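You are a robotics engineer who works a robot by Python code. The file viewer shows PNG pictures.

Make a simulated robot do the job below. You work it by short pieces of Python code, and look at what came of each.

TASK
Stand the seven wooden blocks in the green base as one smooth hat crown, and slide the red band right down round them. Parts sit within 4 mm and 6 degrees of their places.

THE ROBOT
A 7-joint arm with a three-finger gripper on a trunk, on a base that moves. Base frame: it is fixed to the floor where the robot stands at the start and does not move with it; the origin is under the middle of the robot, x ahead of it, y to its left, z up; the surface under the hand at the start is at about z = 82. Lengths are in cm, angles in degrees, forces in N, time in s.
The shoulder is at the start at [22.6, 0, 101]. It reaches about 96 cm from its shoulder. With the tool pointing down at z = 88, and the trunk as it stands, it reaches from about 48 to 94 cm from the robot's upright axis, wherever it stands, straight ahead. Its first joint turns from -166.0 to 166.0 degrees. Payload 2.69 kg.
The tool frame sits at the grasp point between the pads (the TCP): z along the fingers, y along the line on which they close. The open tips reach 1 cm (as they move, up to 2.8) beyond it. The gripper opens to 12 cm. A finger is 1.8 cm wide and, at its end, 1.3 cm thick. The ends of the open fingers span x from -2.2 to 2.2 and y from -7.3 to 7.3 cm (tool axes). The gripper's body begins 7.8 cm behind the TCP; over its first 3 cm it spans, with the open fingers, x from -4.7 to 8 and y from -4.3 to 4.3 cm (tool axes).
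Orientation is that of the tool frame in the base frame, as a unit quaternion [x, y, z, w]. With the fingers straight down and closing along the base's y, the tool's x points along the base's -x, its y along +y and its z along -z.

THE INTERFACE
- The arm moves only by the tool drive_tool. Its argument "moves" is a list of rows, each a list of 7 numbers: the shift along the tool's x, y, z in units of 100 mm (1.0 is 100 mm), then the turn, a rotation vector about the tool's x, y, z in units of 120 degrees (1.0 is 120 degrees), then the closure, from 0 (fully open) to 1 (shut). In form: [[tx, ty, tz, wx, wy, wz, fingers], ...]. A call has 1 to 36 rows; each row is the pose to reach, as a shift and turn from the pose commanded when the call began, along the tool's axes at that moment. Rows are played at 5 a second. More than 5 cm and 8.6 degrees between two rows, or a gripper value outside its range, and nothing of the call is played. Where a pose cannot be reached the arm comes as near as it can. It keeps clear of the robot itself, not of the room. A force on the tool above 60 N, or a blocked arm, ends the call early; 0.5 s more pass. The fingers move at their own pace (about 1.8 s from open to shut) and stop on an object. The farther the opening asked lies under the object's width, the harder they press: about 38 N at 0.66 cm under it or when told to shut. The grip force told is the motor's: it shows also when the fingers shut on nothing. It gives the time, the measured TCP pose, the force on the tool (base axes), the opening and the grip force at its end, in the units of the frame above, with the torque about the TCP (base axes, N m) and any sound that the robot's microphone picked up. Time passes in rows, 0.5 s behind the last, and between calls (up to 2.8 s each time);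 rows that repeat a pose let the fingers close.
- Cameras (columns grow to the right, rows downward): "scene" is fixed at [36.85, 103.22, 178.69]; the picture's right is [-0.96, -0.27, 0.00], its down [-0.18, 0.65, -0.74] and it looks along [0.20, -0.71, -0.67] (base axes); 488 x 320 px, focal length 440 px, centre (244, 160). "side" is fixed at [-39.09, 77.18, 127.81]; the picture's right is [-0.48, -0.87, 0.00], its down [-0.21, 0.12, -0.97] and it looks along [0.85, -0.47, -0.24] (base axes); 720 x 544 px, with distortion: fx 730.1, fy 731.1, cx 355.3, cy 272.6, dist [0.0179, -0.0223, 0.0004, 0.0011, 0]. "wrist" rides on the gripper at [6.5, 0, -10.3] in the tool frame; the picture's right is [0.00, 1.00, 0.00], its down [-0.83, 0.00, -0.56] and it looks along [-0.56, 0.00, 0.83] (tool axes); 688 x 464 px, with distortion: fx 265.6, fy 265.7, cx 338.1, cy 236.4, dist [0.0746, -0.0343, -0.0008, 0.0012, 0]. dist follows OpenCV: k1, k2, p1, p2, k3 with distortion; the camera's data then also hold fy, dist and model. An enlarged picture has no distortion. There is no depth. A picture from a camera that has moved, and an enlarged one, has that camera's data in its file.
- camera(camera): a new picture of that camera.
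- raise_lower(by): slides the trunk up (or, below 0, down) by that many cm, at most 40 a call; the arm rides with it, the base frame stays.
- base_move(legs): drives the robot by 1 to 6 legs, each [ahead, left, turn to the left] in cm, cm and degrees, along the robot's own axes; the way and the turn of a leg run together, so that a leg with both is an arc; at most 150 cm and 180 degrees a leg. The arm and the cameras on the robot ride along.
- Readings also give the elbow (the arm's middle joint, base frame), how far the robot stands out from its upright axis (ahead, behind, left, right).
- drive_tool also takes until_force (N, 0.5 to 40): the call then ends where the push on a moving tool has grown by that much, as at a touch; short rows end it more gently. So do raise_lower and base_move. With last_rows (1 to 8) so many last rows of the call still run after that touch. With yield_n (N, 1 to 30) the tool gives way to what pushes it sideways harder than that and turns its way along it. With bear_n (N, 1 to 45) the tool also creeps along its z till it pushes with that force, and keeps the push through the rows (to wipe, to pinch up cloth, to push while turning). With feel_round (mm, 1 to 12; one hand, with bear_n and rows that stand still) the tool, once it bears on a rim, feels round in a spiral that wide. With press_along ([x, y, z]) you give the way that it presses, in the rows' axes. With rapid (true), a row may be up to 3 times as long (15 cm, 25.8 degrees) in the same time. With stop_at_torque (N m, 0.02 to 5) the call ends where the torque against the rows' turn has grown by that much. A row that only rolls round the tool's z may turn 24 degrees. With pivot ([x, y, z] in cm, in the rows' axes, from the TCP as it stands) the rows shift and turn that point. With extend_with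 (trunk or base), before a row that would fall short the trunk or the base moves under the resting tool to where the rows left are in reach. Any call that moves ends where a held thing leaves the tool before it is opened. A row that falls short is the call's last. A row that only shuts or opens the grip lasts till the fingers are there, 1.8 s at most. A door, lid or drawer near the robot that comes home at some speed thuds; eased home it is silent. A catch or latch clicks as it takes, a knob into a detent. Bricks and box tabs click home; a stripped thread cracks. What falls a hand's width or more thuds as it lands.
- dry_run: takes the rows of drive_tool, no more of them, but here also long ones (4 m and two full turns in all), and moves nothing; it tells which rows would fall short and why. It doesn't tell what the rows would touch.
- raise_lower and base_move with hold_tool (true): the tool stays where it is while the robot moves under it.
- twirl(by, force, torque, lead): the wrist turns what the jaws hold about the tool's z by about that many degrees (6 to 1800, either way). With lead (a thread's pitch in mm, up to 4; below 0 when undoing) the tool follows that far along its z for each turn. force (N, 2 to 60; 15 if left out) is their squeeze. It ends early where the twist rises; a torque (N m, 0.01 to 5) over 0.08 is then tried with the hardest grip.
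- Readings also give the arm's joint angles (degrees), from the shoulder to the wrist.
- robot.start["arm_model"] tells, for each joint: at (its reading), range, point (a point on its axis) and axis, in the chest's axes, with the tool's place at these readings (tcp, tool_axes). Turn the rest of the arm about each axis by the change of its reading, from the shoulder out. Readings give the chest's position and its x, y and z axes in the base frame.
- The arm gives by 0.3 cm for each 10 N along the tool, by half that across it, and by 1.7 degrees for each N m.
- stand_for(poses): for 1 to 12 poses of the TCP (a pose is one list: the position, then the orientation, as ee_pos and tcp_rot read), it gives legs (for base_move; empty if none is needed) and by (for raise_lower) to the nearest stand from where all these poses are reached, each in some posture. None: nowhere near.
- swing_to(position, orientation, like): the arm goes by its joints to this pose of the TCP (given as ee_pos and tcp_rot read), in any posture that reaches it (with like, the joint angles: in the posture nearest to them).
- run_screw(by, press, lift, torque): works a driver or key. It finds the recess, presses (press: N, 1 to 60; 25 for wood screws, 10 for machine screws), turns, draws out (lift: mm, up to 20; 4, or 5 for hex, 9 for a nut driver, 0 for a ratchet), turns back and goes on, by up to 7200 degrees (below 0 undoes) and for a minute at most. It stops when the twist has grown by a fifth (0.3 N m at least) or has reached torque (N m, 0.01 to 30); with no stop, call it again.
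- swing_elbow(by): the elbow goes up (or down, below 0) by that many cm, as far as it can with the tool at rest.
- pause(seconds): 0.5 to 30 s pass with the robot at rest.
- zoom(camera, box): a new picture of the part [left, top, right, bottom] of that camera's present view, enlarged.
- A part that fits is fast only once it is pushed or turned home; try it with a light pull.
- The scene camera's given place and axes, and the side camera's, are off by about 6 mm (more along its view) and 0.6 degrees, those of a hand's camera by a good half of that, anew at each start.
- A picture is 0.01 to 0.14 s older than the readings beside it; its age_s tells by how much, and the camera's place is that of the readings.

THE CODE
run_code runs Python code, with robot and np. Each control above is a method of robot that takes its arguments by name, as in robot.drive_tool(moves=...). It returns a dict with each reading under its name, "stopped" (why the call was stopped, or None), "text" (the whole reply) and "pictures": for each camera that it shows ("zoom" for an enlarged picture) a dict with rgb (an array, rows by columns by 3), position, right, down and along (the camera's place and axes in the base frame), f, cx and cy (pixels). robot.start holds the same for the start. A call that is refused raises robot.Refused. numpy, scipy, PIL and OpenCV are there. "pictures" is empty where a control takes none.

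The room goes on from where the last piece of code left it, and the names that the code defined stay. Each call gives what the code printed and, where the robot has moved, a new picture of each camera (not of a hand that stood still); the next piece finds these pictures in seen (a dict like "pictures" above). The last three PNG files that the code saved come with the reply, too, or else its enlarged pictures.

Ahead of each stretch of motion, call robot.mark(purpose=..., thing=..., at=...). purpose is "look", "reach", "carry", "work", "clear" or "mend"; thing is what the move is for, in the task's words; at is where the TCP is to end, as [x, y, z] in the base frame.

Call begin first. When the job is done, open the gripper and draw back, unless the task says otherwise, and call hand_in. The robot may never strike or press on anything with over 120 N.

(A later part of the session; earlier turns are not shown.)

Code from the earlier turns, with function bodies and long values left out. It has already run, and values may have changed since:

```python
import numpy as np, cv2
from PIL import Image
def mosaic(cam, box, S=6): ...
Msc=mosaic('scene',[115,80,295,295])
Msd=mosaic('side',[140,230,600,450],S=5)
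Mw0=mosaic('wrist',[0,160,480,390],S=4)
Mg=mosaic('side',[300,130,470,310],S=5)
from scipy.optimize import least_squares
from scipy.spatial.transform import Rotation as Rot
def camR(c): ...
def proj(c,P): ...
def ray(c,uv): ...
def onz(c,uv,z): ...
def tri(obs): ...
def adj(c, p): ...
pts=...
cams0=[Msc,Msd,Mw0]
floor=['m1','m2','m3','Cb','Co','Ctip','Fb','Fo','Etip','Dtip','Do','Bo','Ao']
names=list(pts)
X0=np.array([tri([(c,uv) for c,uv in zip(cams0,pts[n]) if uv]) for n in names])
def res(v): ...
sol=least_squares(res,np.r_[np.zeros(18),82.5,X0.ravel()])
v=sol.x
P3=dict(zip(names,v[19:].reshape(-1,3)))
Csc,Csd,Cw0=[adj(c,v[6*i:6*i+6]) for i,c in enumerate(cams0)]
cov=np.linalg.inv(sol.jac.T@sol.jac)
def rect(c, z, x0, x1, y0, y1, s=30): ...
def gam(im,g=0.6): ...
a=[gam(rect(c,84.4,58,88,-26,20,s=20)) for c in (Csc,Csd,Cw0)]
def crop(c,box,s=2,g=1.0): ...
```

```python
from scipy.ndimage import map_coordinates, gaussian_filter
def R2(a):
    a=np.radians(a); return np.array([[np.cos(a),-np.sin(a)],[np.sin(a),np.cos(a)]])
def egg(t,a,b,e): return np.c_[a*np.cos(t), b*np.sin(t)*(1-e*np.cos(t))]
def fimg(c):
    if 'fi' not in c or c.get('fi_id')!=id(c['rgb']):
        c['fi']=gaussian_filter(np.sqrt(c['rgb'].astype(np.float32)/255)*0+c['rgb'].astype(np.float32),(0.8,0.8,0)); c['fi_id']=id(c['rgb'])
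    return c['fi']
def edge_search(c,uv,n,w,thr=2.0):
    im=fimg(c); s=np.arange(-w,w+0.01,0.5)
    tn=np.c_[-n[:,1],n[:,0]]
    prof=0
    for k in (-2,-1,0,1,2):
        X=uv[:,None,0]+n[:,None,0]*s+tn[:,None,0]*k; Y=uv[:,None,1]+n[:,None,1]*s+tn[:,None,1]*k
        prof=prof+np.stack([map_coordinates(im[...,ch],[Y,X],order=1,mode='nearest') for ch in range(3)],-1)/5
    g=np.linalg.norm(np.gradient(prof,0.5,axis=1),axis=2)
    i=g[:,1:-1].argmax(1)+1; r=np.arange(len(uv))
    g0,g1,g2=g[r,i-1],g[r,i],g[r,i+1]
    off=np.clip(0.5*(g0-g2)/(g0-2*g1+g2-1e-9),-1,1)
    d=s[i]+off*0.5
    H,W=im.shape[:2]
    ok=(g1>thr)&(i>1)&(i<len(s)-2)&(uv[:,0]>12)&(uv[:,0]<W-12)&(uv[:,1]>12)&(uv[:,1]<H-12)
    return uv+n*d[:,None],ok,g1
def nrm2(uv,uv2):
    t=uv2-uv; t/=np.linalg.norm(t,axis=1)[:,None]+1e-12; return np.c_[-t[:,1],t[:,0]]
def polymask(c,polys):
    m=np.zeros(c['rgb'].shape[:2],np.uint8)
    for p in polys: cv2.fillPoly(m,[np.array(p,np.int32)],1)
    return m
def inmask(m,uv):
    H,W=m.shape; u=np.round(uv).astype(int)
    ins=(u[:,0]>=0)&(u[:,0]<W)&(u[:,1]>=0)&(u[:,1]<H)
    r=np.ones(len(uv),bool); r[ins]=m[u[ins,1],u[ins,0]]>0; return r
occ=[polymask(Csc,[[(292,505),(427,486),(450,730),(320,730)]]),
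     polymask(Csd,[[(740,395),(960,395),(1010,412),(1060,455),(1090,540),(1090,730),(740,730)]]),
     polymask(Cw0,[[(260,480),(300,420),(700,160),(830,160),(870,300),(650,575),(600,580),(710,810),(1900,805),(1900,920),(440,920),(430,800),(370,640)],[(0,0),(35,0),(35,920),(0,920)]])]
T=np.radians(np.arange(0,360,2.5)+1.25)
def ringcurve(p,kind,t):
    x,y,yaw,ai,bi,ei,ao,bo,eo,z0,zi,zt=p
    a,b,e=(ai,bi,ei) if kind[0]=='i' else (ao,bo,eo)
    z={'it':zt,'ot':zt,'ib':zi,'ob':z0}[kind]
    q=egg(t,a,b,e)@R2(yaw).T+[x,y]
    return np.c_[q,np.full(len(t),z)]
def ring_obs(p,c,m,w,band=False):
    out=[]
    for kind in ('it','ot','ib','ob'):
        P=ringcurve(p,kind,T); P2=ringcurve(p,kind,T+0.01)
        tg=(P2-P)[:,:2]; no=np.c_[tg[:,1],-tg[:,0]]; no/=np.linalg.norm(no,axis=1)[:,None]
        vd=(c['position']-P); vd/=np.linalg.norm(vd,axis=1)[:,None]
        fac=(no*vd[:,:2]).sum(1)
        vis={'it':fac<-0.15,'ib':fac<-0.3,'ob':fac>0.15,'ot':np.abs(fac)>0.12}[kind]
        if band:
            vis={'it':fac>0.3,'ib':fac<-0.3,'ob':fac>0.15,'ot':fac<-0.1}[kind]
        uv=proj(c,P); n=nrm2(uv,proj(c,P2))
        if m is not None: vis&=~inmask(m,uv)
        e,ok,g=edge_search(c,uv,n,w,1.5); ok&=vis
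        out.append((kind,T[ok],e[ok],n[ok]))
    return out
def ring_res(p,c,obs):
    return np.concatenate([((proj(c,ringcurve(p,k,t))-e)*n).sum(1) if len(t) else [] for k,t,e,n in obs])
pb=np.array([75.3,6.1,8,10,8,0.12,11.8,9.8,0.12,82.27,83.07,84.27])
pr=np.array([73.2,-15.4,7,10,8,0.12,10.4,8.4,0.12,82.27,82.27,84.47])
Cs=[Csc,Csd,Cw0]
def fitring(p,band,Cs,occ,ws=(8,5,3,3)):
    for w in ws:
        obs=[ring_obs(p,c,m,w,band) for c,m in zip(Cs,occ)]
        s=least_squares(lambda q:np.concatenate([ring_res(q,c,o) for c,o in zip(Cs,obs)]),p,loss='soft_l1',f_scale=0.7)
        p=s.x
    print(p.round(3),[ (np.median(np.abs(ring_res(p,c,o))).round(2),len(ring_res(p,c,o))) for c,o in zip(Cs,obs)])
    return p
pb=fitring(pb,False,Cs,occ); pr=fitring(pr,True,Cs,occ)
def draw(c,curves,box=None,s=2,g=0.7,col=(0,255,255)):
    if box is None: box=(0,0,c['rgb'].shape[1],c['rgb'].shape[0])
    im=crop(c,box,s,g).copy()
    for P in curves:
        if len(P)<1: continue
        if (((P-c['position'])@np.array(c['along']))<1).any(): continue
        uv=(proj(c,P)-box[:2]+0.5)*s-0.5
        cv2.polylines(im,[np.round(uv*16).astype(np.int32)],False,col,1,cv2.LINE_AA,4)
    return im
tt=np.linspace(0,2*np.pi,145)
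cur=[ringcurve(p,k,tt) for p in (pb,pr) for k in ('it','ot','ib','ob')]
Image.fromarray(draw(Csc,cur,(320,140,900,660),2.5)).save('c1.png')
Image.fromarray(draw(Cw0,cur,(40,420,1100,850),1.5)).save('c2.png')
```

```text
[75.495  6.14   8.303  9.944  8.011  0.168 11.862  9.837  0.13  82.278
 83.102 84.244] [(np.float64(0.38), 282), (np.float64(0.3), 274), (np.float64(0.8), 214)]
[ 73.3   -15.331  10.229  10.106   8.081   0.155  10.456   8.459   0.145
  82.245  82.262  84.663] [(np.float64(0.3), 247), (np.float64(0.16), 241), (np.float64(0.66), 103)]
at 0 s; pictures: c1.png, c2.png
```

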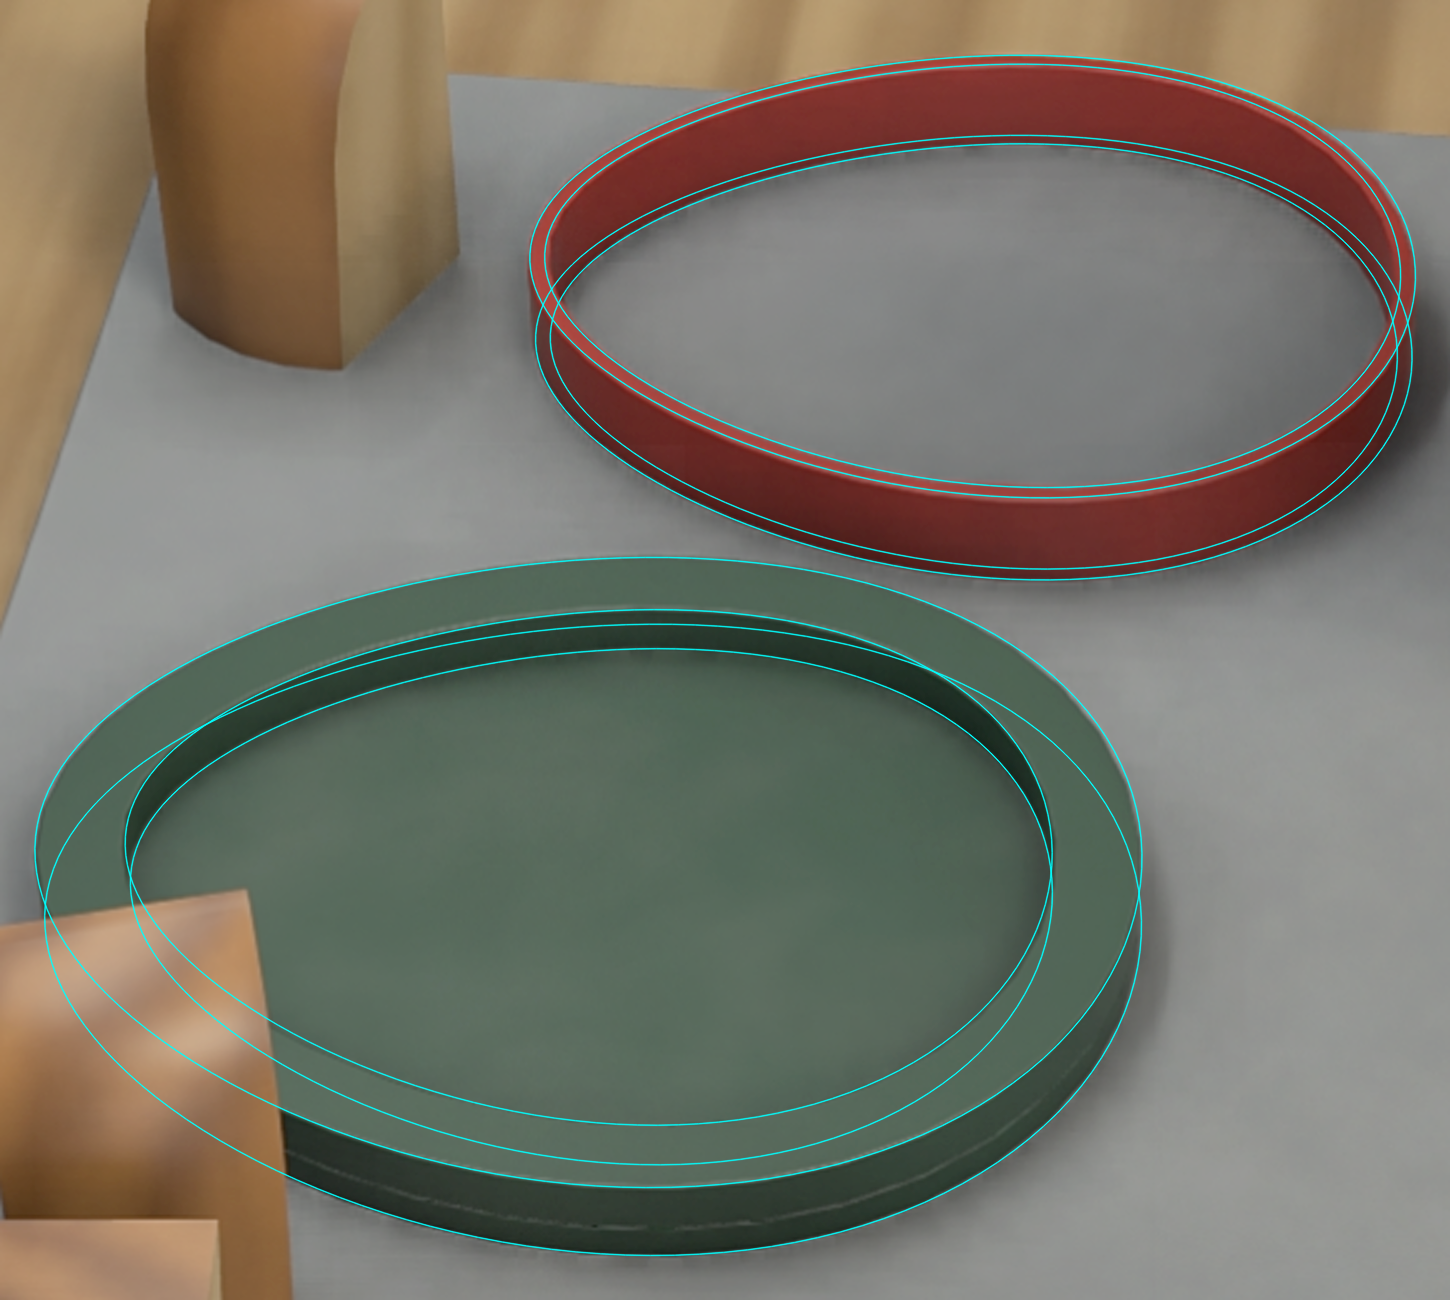

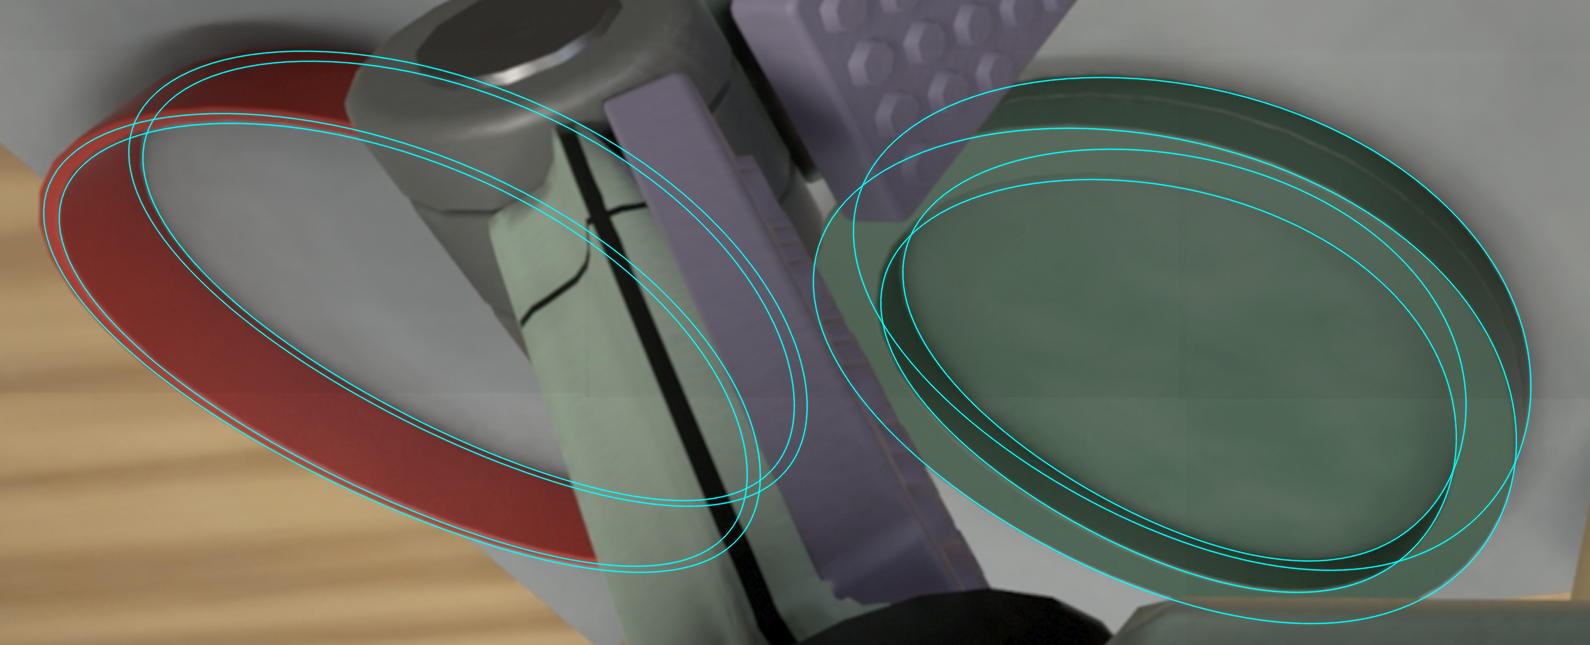

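```python
Image.fromarray(crop(Csd,(480,380,860,990),2.4,0.8)).save('c1.png')
Image.fromarray(np.hstack([crop(Csc,(360,50,520,310),4,0.8),crop(Csc,(280,480,460,740),4,0.8)])).save('c2.png')
Image.fromarray(crop(Csd,(440,190,980,660),2.6,0.8)).save('c3.png')
zt=93.42
print(onz(Csc,[(302,514),(419,496),(196,629),(414,69),(491,94)],zt).round(2))
print(onz(Csc,[(390,266),(457,287),(503,241),(358,1104),(661,1080)],82.27).round(2))
print(onz(Cw0,[(1113,695),(1200,664),(1251,716),(1298,674)],82.27).round(2))
```

```text
[[ 82.48  21.13  93.42]
 [ 77.6   18.43  93.42]
 [ 84.09  29.52  93.42]
 [ 91.16 -15.78  93.42]
 [ 85.98 -14.59  93.42]]
[[ 91.93 -11.17  82.27]
 [ 87.36 -10.35  82.27]
 [ 86.27 -15.34  82.27]
 [ 71.37  44.4   82.27]
 [ 59.13  39.68  82.27]]
[[78.28 18.1  82.27]
 [75.89 22.54 82.27]
 [79.9  24.78 82.27]
 [76.6  27.2  82.27]]
at 0 s; pictures: c1.png, c2.png, c3.png
```

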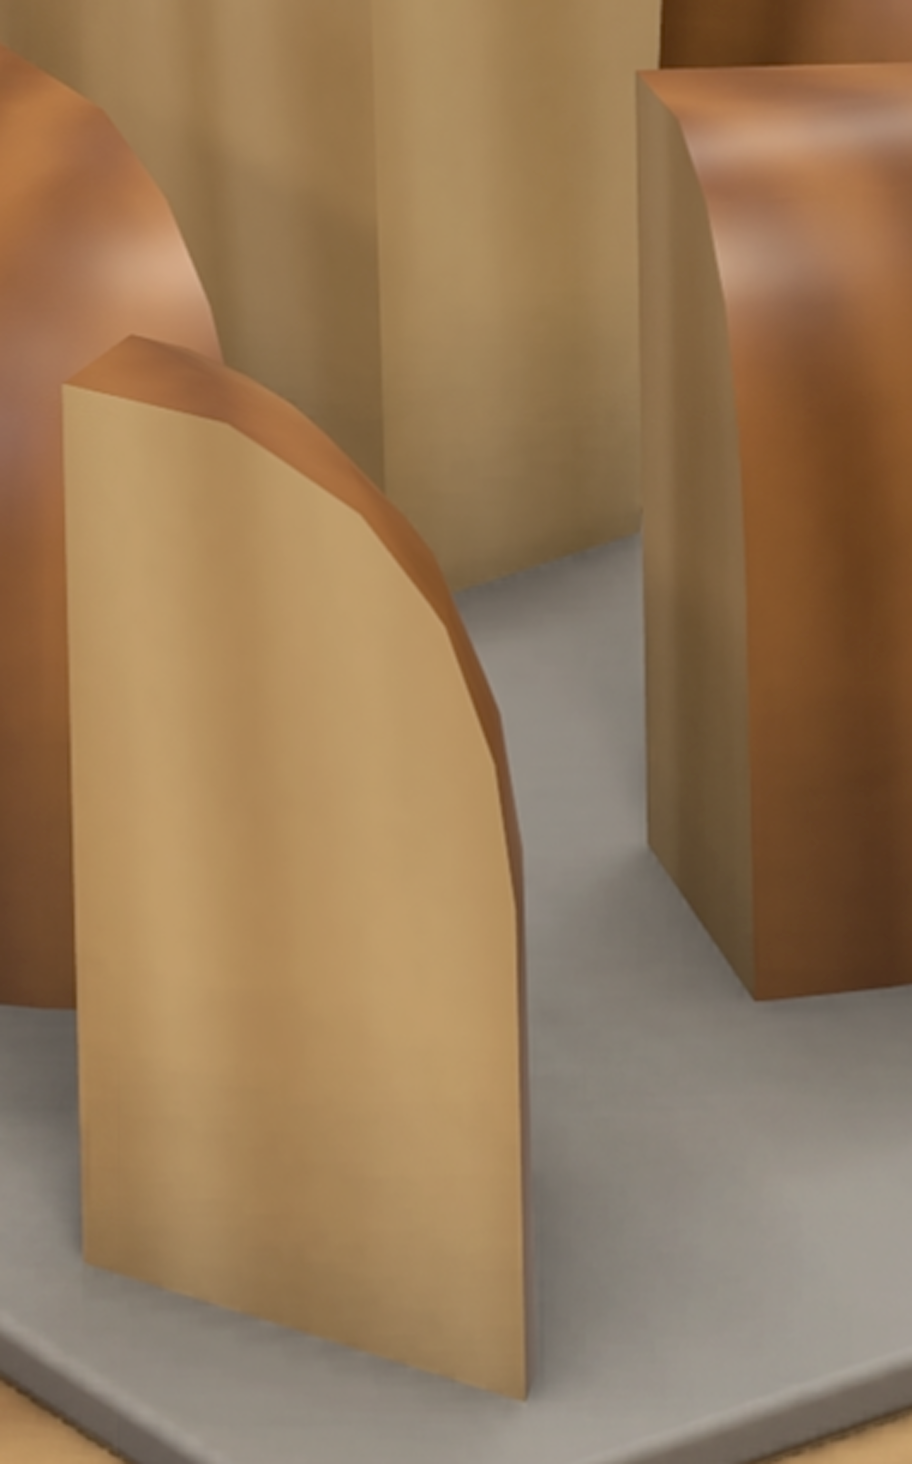

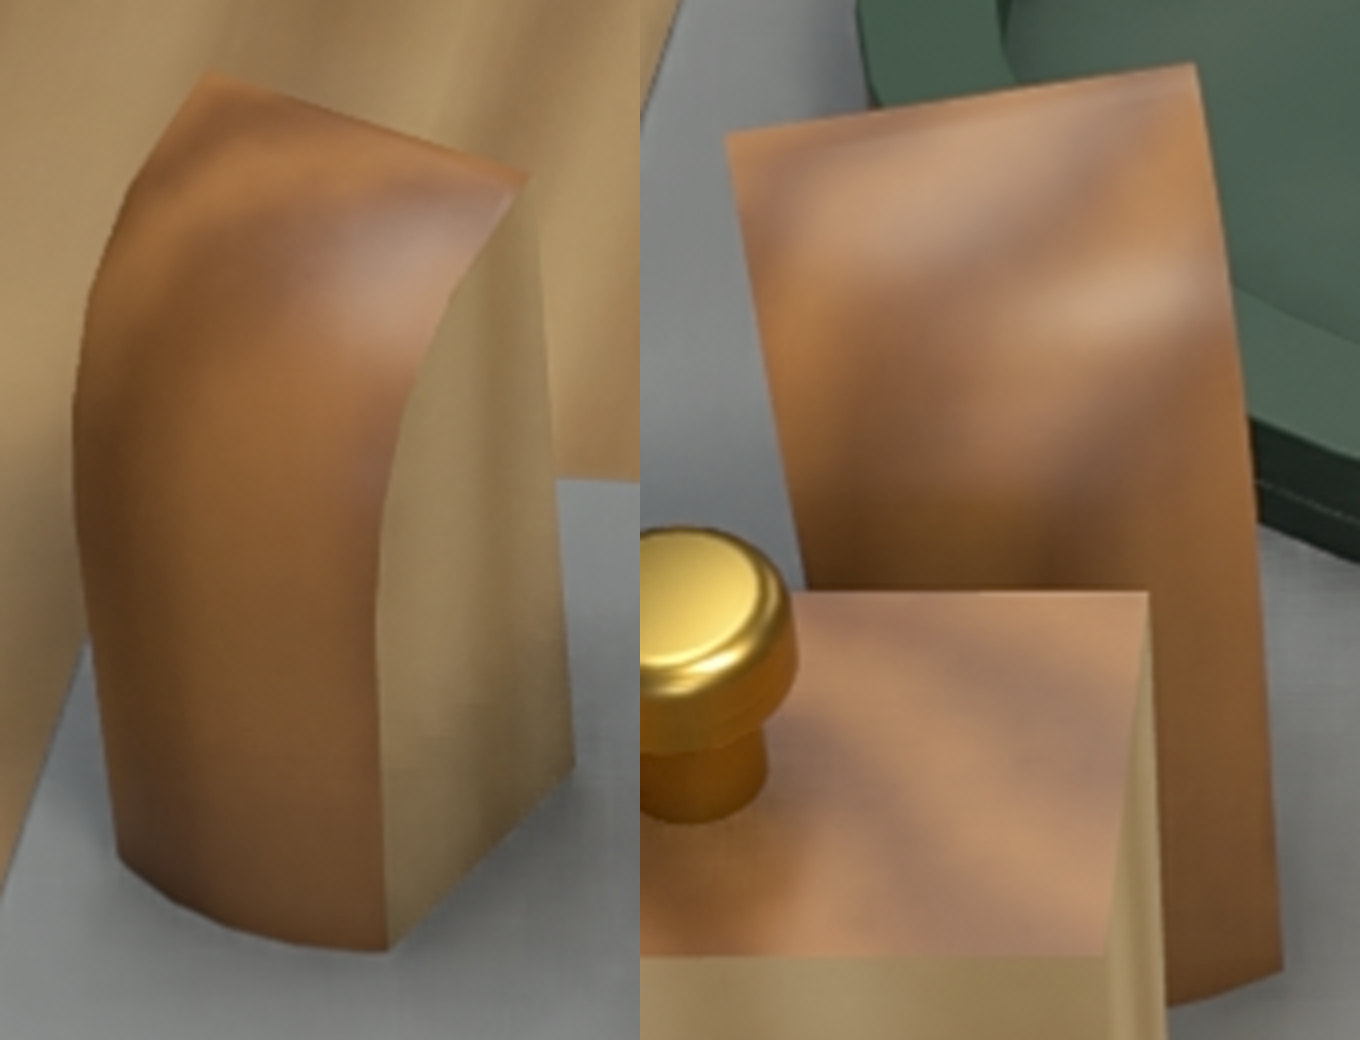

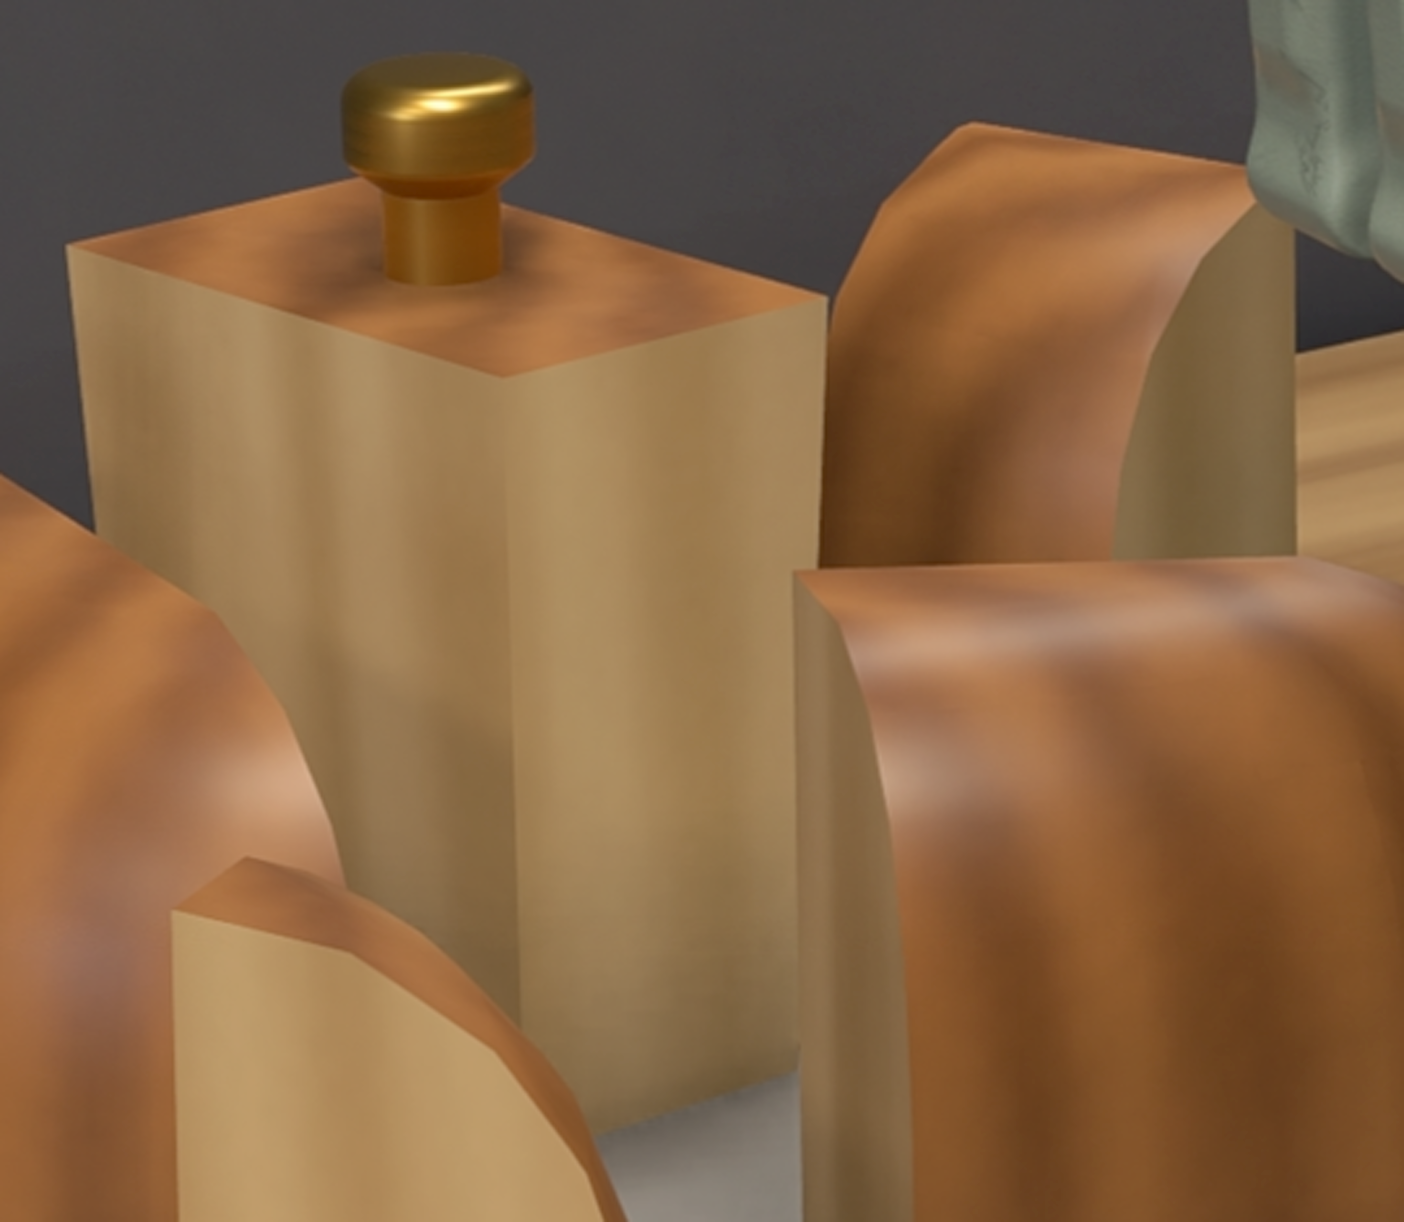

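```python
from scipy.spatial import HalfspaceIntersection
SN=['a','b','e','H','h0','s0','r','w0','ty','xf','xb','tx','cl','al','cr','ar','g']
shape=dict(a=9.8,b=7.85,e=0.16,H=11.15,h0=6.2,s0=0.99,r=0.42,w0=2.35,ty=0.04,xf=4.2,xb=4.2,tx=0.045,cl=2,al=-14,cr=-1.5,ar=14,g=0.0)
NSEG=36
def crown_planes(S):
    t=np.arange(NSEG+1)*2*np.pi/NSEG; q=egg(t,S['a'],S['b'],S['e'])
    tg=np.diff(q,axis=0); n=np.c_[tg[:,1],-tg[:,0]]; n/=np.linalg.norm(n,axis=1)[:,None]; d=(n*q[:-1]).sum(1)
    k=np.radians(np.arange(5)*22.5)
    zs=np.r_[0,S['h0']+(S['H']-S['h0'])*np.sin(k)]; ss=np.r_[1,S['s0']-S['r']*(1-np.cos(k))]
    out=[]
    for i in range(5):
        m=(ss[i+1]-ss[i])/(zs[i+1]-zs[i])
        out.append(np.c_[n,-d*m,-d*(ss[i]-m*zs[i])])
    out.append([[0,0,1,-S['H']],[0,0,-1,0]])
    return np.vstack(out)
def cut_planes(S,slot):
    w0,ty,tx,g=S['w0'],S['ty'],S['tx'],S['g']
    L=np.array([0,1,-ty,-w0]); Rr=np.array([0,-1,-ty,-w0]); Ff=np.array([1,0,-tx,-S['xf']]); Bk=np.array([-1,0,-tx,-S['xb']])
    tl=np.tan(np.radians(S['al'])); tr=np.tan(np.radians(S['ar']))
    CL=np.array([1,-tl,0,-S['cl']+tl*w0]); CR=np.array([1,tr,0,-S['cr']+tr*w0])
    P=np.array({'key':[L,Rr,Ff,Bk],'front':[L,Rr,-Ff],'back':[L,Rr,-Bk],'BL':[-L,CL],'FL':[-L,-CL],'BR':[-Rr,CR],'FR':[-Rr,-CR]}[slot],float)
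    P[:,3]+=g; return P
def planes(S,slot,cp=None):
    P=np.vstack([crown_planes(S) if cp is None else cp,cut_planes(S,slot)]); return P/np.linalg.norm(P[:,:3],axis=1)[:,None]
INT={'key':(0,0,3),'front':(7,0,3),'back':(-7,0,3),'BL':(-5,4,3),'FL':(5,4,3),'BR':(-5,-4,3),'FR':(5,-4,3)}
def topo(S,slot):
    P=planes(S,slot); V=HalfspaceIntersection(P,np.array(INT[slot],float)).intersections
    _,i=np.unique(V.round(5),axis=0,return_index=True); V=V[i]
    I=(np.abs(V@P[:,:3].T+P[:,3])<1e-6)
    Cn=I.T.astype(int)@I.astype(int); E=[]
    for i,j in zip(*np.nonzero(np.triu(Cn,1)>=2)):
        vs=V[I[:,i]&I[:,j]]; d=np.cross(P[i,:3],P[j,:3]); s=vs@d
        a,b=vs[s.argmin()],vs[s.argmax()]
        if np.linalg.norm(a-b)>0.02: E.append((i,j,a,b))
    return dict(P=P,V=V,E=E,act=I.sum(0)>=3,I=I)
def poseT(p):
    Tm=np.eye(4); Tm[:3,3]=p[:3]; R=Rot.from_euler('z',p[3],degrees=True)
    if len(p)>4: R=Rot.from_rotvec(np.radians([p[4],p[5],0]))*R
    Tm[:3,:3]=R.as_matrix(); return Tm
def tf(Tm,P): return np.atleast_2d(P)@Tm[:3,:3].T+Tm[:3,3]
inv=np.linalg.inv
def hidden(o,X,tp,Tm,margin=0.12):
    Ti=inv(Tm); o=tf(Ti,o)[0]; X=tf(Ti,X); P=tp['P'][tp['act']]
    f0=P[:,:3]@o+P[:,3]-margin; df=(X-o)@P[:,:3].T
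    with np.errstate(all='ignore'): t=-f0/df
    tin=np.where(df<0,t,-np.inf).max(1); tout=np.where(df>0,t,np.inf).min(1)
    return (tin<tout)&(tin<1)&(tout>0)
def vis_samples(c,name,Ts,tps,step=0.3):
    tp=tps[name]; Tm=Ts[name]; o=tf(inv(Tm),c['position'])[0]; P=tp['P']
    fr=(P[:,:3]@o+P[:,3])>0; nc=NSEG*5+1; out=[]
    for i,j,a,b in tp['E']:
        if (fr[i]!=fr[j]) or (fr[i] and fr[j] and max(i,j)>=nc):
            L=np.linalg.norm(a-b); n=int(round(L/step))
            for k in range(n): out.append((i,j,*(a+(b-a)*(k+0.5)/n),*((b-a)/L)))
    out=np.array(out); X=tf(Tm,out[:,2:5]); ok=((X-c['position'])@np.array(c['along']))>1
    for m in Ts:
        if m!=name: ok&=~hidden(c['position'],X,tps[m],Ts[m])
    return out[ok]
def blk_obs(c,m,name,Ts,tps,w,thr=1.5):
    s=vis_samples(c,name,Ts,tps)
    if len(s)==0: return s,np.zeros((0,2)),np.zeros((0,2))
    X=tf(Ts[name],s[:,2:5]); uv=proj(c,X); n=nrm2(uv,proj(c,tf(Ts[name],s[:,2:5]+0.01*s[:,5:8])))
    e,ok,g=edge_search(c,uv,n,w,thr)
    if m is not None: ok&=~inmask(m,uv)
    return s[ok],e[ok],n[ok]
def snap(P,s):
    i,j=s[:,0].astype(int),s[:,1].astype(int); X=s[:,2:5]; n1,n2=P[i,:3],P[j,:3]
    f1=(n1*X).sum(1)+P[i,3]; f2=(n2*X).sum(1)+P[j,3]; cc=(n1*n2).sum(1); D=1-cc**2
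    return X-n1*((f1-cc*f2)/D)[:,None]-n2*((f2-cc*f1)/D)[:,None]
def blk_res(c,Tm,ob,P=None):
    s,e,n=ob
    if len(s)==0: return np.zeros(0)
    X=s[:,2:5] if P is None else snap(P,s)
    return ((proj(c,tf(Tm,X))-e)*n).sum(1)
def align2(L,W):
    L=np.array(L,float)[:,:2];W=np.array(W,float)[:,:2]; l=L-L.mean(0); w=W-W.mean(0)
    a=np.degrees(np.arctan2((l[:,0]*w[:,1]-l[:,1]*w[:,0]).sum(),(l*w).sum())); t=W.mean(0)-R2(a)@L.mean(0)
    return np.array([t[0],t[1],82.27,a]),(L@R2(a).T+t-W)
def keypts(S,slot):
    tp=topo(S,slot); V,I=tp['V'],tp['I']; nb=NSEG*5+1
    if slot in('front','back'):
        return [V[I[:,nb]&I[:,nb+k]&(I[:,nb+3]==inn)][0] for k in (1,2) for inn in (False,True)]
    return [V[I[:,nb-1]&I[:,nb+1]&I[:,nb+2]][0],V[I[:,nb]&I[:,nb+1]&~I[:,nb+2]][0],V[I[:,nb]&~I[:,nb+1]&I[:,nb+2]][0]]
Wp={'C':[P3['Ct'],P3['Ctip'],P3['Co']],'D':[P3['Dt'],P3['Dtip'],P3['Do']],'E':[P3['Et'],P3['Etip'],[71.37,44.4,82.27]],'F':[P3['Ft'],P3['Fo'],[59.13,39.68,82.27]]}
hyp=[dict(C='FR',D='BR',E='BL',F='FL'),dict(C='BL',D='FL',E='FR',F='BR'),dict(C='FR',F='BR',E='BL',D='FL'),dict(C='BL',F='FL',E='FR',D='BR')]
HS=[]
for h in hyp:
    ks=['cl','al','cr','ar']
    def rr(v):
        S=dict(shape,**dict(zip(ks,v)))
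        return np.concatenate([align2(keypts(S,h[n]),Wp[n])[1].ravel() for n in 'CDEF'])
    s=least_squares(rr,[0.3,1,0.3,1],diff_step=1e-3,bounds=([-3,-30,-3,-30],[3,30,3,30])); print(h,s.x.round(2),np.sqrt(np.mean(s.fun**2)).round(3)); HS.append(dict(shape,**dict(zip(ks,s.x))))
```

```text
{'C': 'FR', 'D': 'BR', 'E': 'BL', 'F': 'FL'} [  2.32 -16.99  -1.57  14.31] 0.025
{'C': 'BL', 'D': 'FL', 'E': 'FR', 'F': 'BR'} [  1.31 -14.32  -2.58  16.13] 0.025
{'C': 'FR', 'F': 'BR', 'E': 'BL', 'D': 'FL'} [  1.78 -15.32  -2.11  15.59] 0.152
{'C': 'BL', 'F': 'FL', 'E': 'FR', 'D': 'BR'} [  1.85 -15.89  -2.04  14.88] 0.15
at 0 s; pictures: none, as the robot has not moved
```

```python
import time
occB=[polymask(Csc,[[(255,605),(325,605),(325,690),(255,690)]]),
      polymask(Csd,[[(565,205),(652,205),(652,300),(565,300)],[(885,0),(1120,0),(1055,320),(1000,320),(915,275)],[(1375,0),(1495,0),(1470,240),(1380,240)]]),
      polymask(Cw0,[[(0,812),(1920,816),(1920,920),(0,920)],[(1765,385),(1800,260),(1920,260),(1920,640)],[(0,0),(900,0),(700,920),(0,920)]])]
def init_poses(S,h):
    ps={n:align2(keypts(S,h[n]),Wp[n])[0] for n in 'CDEF'}
    ps['K']=np.array([78.68,30.86,82.27,16.5])
    for n,(p1,p2) in dict(A=((86.02,-14.8),(91.3,-15.78)),B=((77.6,18.43),(82.48,21.13))).items():
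        p1,p2=np.array(p1),np.array(p2); d=(p2-p1)/np.linalg.norm(p2-p1); o=np.array([-d[1],d[0]])
        c=(p1+p2)/2-o*4.75; a=np.degrees(np.arctan2(o[1],o[0]))
        ps[n]=np.array([c[0],c[1],82.27,a if h[n]=='front' else a-180])
    return ps
def fit_all(S,h,ps,Cs,occs,ws=(7,5,3,2.5),free=SN):
    ns=list(ps); S=dict(S); ps={n:p.copy() for n,p in ps.items()}
    for w in ws:
        tps={n:topo(S,h[n]) for n in ns}; Ts={n:poseT(ps[n]) for n in ns}
        obs={n:[blk_obs(c,m,n,Ts,tps,w) for c,m in zip(Cs,occs)] for n in ns}
        def unpack(v):
            S2=dict(S,**dict(zip(free,v[:len(free)]))); q=v[len(free)+1:].reshape(-1,3)
            return S2,{n:np.array([a[0],a[1],v[len(free)],a[2]]) for n,a in zip(ns,q)}
        def rr(v,split=False):
            S2,p2=unpack(v); cp=crown_planes(S2); r={}
            for n in ns:
                P=planes(S2,h[n],cp); Tm=poseT(p2[n]); r[n]=np.concatenate([blk_res(c,Tm,o,P) for c,o in zip(Cs,obs[n])])
            return r if split else np.concatenate(list(r.values()))
        v0=np.r_[[S[k] for k in free],ps['K'][2],np.concatenate([ps[n][[0,1,3]] for n in ns])]
        s=least_squares(rr,v0,loss='soft_l1',f_scale=0.5,max_nfev=15,x_scale='jac'); S,ps=unpack(s.x)
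    print({k:round(float(v),3) for k,v in S.items()}); print({n:(len(r),float(np.mean(np.abs(r)).round(2))) for n,r in rr(s.x,True).items()},round(s.cost,1))
    return S,ps
t0=time.time(); fits={}
for i in (0,1):
    for j,ab in enumerate([dict(A='front',B='back'),dict(A='back',B='front')]):
        if (i,j)==(1,1): continue
        h=dict(hyp[i],K='key',**ab); print(h)
        fits[i,j]=(h,)+fit_all(HS[i],h,init_poses(HS[i],h),Cs,occB); print(time.time()-t0)
```

```text
{'C': 'FR', 'D': 'BR', 'E': 'BL', 'F': 'FL', 'K': 'key', 'A': 'front', 'B': 'back'}
{'a': 10.032, 'b': 8.128, 'e': 0.144, 'H': 11.138, 'h0': 6.141, 's0': 0.999, 'r': 0.405, 'w0': 2.488, 'ty': 0.035, 'xf': 4.08, 'xb': 4.471, 'tx': 0.055, 'cl': 2.329, 'al': -16.754, 'cr': -1.621, 'ar': 14.025, 'g': 0.086}
{'C': (530, 0.62), 'D': (289, 0.48), 'E': (446, 0.45), 'F': (473, 0.57), 'K': (398, 0.37), 'A': (296, 0.31), 'B': (234, 0.49)} 331.8
2.2151682376861572
{'C': 'FR', 'D': 'BR', 'E': 'BL', 'F': 'FL', 'K': 'key', 'A': 'back', 'B': 'front'}
{'a': 10.027, 'b': 8.126, 'e': 0.142, 'H': 11.138, 'h0': 6.141, 's0': 1.0, 'r': 0.409, 'w0': 2.483, 'ty': 0.036, 'xf': 4.235, 'xb': 4.317, 'tx': 0.054, 'cl': 2.333, 'al': -16.743, 'cr': -1.619, 'ar': 13.997, 'g': 0.084}
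{'C': (526, 0.62), 'D': (287, 0.46), 'E': (444, 0.45), 'F': (476, 0.57), 'K': (399, 0.38), 'A': (272, 0.5), 'B': (202, 0.47)} 341.6
4.523955583572388
{'C': 'BL', 'D': 'FL', 'E': 'FR', 'F': 'BR', 'K': 'key', 'A': 'front', 'B': 'back'}
{'a': 9.841, 'b': 7.879, 'e': 0.022, 'H': 11.148, 'h0': 6.105, 's0': 0.998, 'r': 0.405, 'w0': 2.395, 'ty': 0.035, 'xf': 4.075, 'xb': 4.288, 'tx': 0.055, 'cl': 1.407, 'al': -14.649, 'cr': -2.499, 'ar': 16.619, 'g': -0.006}
{'C': (407, 0.44), 'D': (229, 0.47), 'E': (364, 0.49), 'F': (399, 0.54), 'K': (400, 0.36), 'A': (295, 0.45), 'B': (229, 0.45)} 267.3
6.9356529712677
at 0 s; pictures: none, as the robot has not moved
```

```python
h,S,ps=fits[0,0]
def model_curves(c,Ts,tps):
    out=[]
    for n in Ts:
        s=vis_samples(c,n,Ts,tps)
        for r in s: out.append(tf(Ts[n],np.array([r[2:5]-0.07*r[5:8],r[2:5]+0.07*r[5:8]])))
    return out
def joint(S,h,ps,pb,pr,cp0,free,ws=(4,3,2.5)):
    ns=list(ps); S=dict(S); cpar=cp0.copy()
    for w in ws:
        Cs=[adj(c,p) for c,p in zip(cams0,cpar)]
        tps={n:topo(S,h[n]) for n in ns}; Ts={n:poseT(ps[n]) for n in ns}
        obs={n:[blk_obs(c,m,n,Ts,tps,w) for c,m in zip(Cs,occB)] for n in ns}
        ob=[ring_obs(pb,c,m,w,False) for c,m in zip(Cs,occ)]; orr=[ring_obs(pr,c,m,w,True) for c,m in zip(Cs,occ)]
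        nf=len(free)
        def unpack(v):
            S2=dict(S,**dict(zip(free,v[:nf]))); z=v[nf]; q=v[nf+1:nf+22].reshape(-1,3)
            b=v[nf+22:nf+34].copy(); r=v[nf+34:nf+46].copy()
            return S2,{n:np.array([a[0],a[1],z,a[2]]) for n,a in zip(ns,q)},b,r,v[nf+46:].reshape(3,6)
        def rr(v,split=False):
            S2,p2,b,rg,cq=unpack(v); cp=crown_planes(S2); r={}; C2=[adj(c,p) for c,p in zip(cams0,cq)]
            for n in ns:
                P=planes(S2,h[n],cp); Tm=poseT(p2[n]); r[n]=np.concatenate([blk_res(c,Tm,o,P) for c,o in zip(C2,obs[n])])
            r['base']=np.concatenate([ring_res(b,c,o) for c,o in zip(C2,ob)]); r['band']=np.concatenate([ring_res(rg,c,o) for c,o in zip(C2,orr)])
            pri=(cq/(np.array([0.4,0.4,0.7,0.4,0.4,0.4])*np.array([1,1,0.55])[:,None])).ravel()
            r['pri']=np.tile(pri/5,25)
            return r if split else np.concatenate(list(r.values()))
        v0=np.r_[[S[k] for k in free],ps['K'][2],np.concatenate([ps[n][[0,1,3]] for n in ns]),pb,pr,cpar.ravel()]
        s=least_squares(rr,v0,loss='soft_l1',f_scale=0.5,max_nfev=25,x_scale='jac'); S,ps,pb,pr,cpar=unpack(s.x)
    print({k:round(float(v),3) for k,v in S.items()}); print({n:(len(r),float(np.mean(np.abs(r)).round(2))) for n,r in rr(s.x,True).items()},round(s.cost,1))
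    return S,ps,pb,pr,cpar
for c in cams0: fimg(c)
JR={}
for NSEG in (32,36,40,48):
    print(NSEG); JR[NSEG]=joint(S,h,ps,pb,pr,v[:18].reshape(3,6),SN)
```

```text
32
{'a': 9.91, 'b': 8.001, 'e': 0.146, 'H': 11.093, 'h0': 6.034, 's0': 1.0, 'r': 0.392, 'w0': 2.438, 'ty': 0.034, 'xf': 4.058, 'xb': 4.44, 'tx': 0.05, 'cl': 2.322, 'al': -16.704, 'cr': -1.589, 'ar': 14.018, 'g': 0.036}
{'C': (543, 0.23), 'D': (296, 0.3), 'E': (450, 0.26), 'F': (483, 0.31), 'K': (399, 0.16), 'A': (294, 0.2), 'B': (237, 0.17), 'base': (774, 0.23), 'band': (606, 0.14), 'pri': (450, 0.1)} 166.2
36
{'a': 9.919, 'b': 8.01, 'e': 0.148, 'H': 11.096, 'h0': 6.027, 's0': 1.001, 'r': 0.395, 'w0': 2.447, 'ty': 0.034, 'xf': 4.06, 'xb': 4.453, 'tx': 0.05, 'cl': 2.305, 'al': -16.679, 'cr': -1.611, 'ar': 14.048, 'g': 0.045}
{'C': (547, 0.24), 'D': (292, 0.26), 'E': (444, 0.27), 'F': (489, 0.33), 'K': (401, 0.16), 'A': (294, 0.2), 'B': (236, 0.15), 'base': (774, 0.23), 'band': (606, 0.14), 'pri': (450, 0.09)} 167.9
40
{'a': 9.919, 'b': 8.011, 'e': 0.151, 'H': 11.094, 'h0': 5.987, 's0': 1.001, 'r': 0.391, 'w0': 2.447, 'ty': 0.035, 'xf': 4.057, 'xb': 4.462, 'tx': 0.05, 'cl': 2.291, 'al': -16.662, 'cr': -1.624, 'ar': 14.024, 'g': 0.046}
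{'C': (552, 0.22), 'D': (299, 0.23), 'E': (456, 0.23), 'F': (508, 0.3), 'K': (400, 0.16), 'A': (293, 0.17), 'B': (239, 0.15), 'base': (774, 0.23), 'band': (606, 0.14), 'pri': (450, 0.09)} 155.3
48
{'a': 9.894, 'b': 7.99, 'e': 0.148, 'H': 11.095, 'h0': 6.035, 's0': 1.0, 'r': 0.393, 'w0': 2.441, 'ty': 0.034, 'xf': 4.053, 'xb': 4.451, 'tx': 0.05, 'cl': 2.305, 'al': -16.663, 'cr': -1.607, 'ar': 14.047, 'g': 0.039}
{'C': (546, 0.22), 'D': (294, 0.27), 'E': (449, 0.26), 'F': (492, 0.31), 'K': (399, 0.16), 'A': (288, 0.19), 'B': (236, 0.17), 'base': (773, 0.23), 'band': (606, 0.14), 'pri': (450, 0.09)} 164.8
at 0 s; pictures: none, as the robot has not moved
```

```python
NSEG=40
S,ps,pb,pr,cpar=JR[40]
S,ps,pb,pr,cpar=joint(S,h,ps,pb,pr,cpar,SN,ws=(3,2.5))
np.set_printoptions(suppress=True,precision=3,linewidth=160)
print(ps,pb,pr,cpar,sep='\n')
Csc,Csd,Cw0=Cs=[adj(c,p) for c,p in zip(cams0,cpar)]
tps={n:topo(S,h[n]) for n in ps}; Ts={n:poseT(ps[n]) for n in ps}
Image.fromarray(draw(Csc,model_curves(Csc,Ts,tps),(50,50,920,1200),1.4,0.8)).save('c1.png')
Image.fromarray(draw(Csd,model_curves(Csd,Ts,tps),(130,190,1100,980),1.5,0.8)).save('c2.png')
from scipy.spatial import ConvexHull
def plan(extra=[],x0=42,x1=98,y0=-28,y1=54,s=18,Ts_=None):
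    Ts_=Ts_ or Ts
    im=np.full((int((x1-x0)*s),int((y1-y0)*s),3),255,np.uint8)
    px=lambda P:np.round(np.c_[(y1-P[:,1])*s,(x1-P[:,0])*s]*16).astype(np.int32)
    for x in range(int(np.ceil(x0/10))*10,int(x1),10): cv2.line(im,(0,int((x1-x)*s)),(im.shape[1],int((x1-x)*s)),(225,225,225)); cv2.putText(im,str(x),(0,int((x1-x)*s)),0,0.5,(0,0,0))
    for y in range(int(np.ceil(y0/10))*10,int(y1),10): cv2.line(im,(int((y1-y)*s),0),(int((y1-y)*s),im.shape[0]),(225,225,225)); cv2.putText(im,str(y),(int((y1-y)*s),14),0,0.5,(0,0,0))
    Tb=poseT([pb[0],pb[1],pb[10],pb[2]])
    for n in Ts_:
        V=tps[n]['V']
        for Tm,col in ((Ts_[n],(150,70,0)),(Tb,(120,120,200))):
            for z in (0,S['H']):
                Q=tf(Tm,V[np.abs(V[:,2]-z)<1e-3]); Q=Q[ConvexHull(Q[:,:2]).vertices]; cv2.polylines(im,[px(Q)],True,col,1,cv2.LINE_AA,4)
                if z==0: cv2.putText(im,n,tuple(int(a) for a in px(Q.mean(0)[None])[0]//16),0,0.7,col,2)
    for p,col in((pb,(0,120,0)),(pr,(220,0,0))):
        for k in('it','ot'): cv2.polylines(im,[px(ringcurve(p,k,tt))],True,col,1,cv2.LINE_AA,4)
    for Q,col in extra: cv2.polylines(im,[px(Q)],True,col,1,cv2.LINE_AA,4)
    return im
Image.fromarray(plan()).save('c3.png')
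```

```text
{'a': 9.921, 'b': 8.013, 'e': 0.151, 'H': 11.096, 'h0': 5.981, 's0': 1.001, 'r': 0.39, 'w0': 2.448, 'ty': 0.035, 'xf': 4.058, 'xb': 4.463, 'tx': 0.05, 'cl': 2.291, 'al': -16.665, 'cr': -1.625, 'ar': 14.025, 'g': 0.046}
{'C': (552, 0.21), 'D': (297, 0.23), 'E': (449, 0.23), 'F': (510, 0.3), 'K': (401, 0.16), 'A': (296, 0.18), 'B': (241, 0.15), 'base': (774, 0.23), 'band': (606, 0.14), 'pri': (450, 0.09)} 154.3
{'C': array([  65.413,   29.816,   82.331, -113.959]), 'D': array([ 82.715,  36.988,  82.331, -99.968]), 'E': array([70.687, 36.45 , 82.331,  2.472]), 'F': array([  55.831,   46.94 ,   82.331, -152.728]), 'K': array([78.563, 30.902, 82.331, 16.442]), 'A': array([ 87.202, -19.78 ,  82.331,  77.332]), 'B': array([ 82.174,  15.328,  82.331, -61.116])}
[75.087  6.158  9.722  9.937  7.998  0.158 11.771  9.858  0.125 82.34  83.155 84.297]
[ 72.926 -15.308  10.615   9.995   8.075   0.147  10.405   8.467   0.142  82.337  82.343  84.732]
[[-0.414  0.005 -0.161 -0.064  0.532 -0.457]
 [ 0.094 -0.005  0.522 -0.232  0.005  0.066]
 [ 0.005 -0.115 -0.242  0.162 -0.025 -0.177]]
at 0 s; pictures: c1.png, c2.png, c3.png
```

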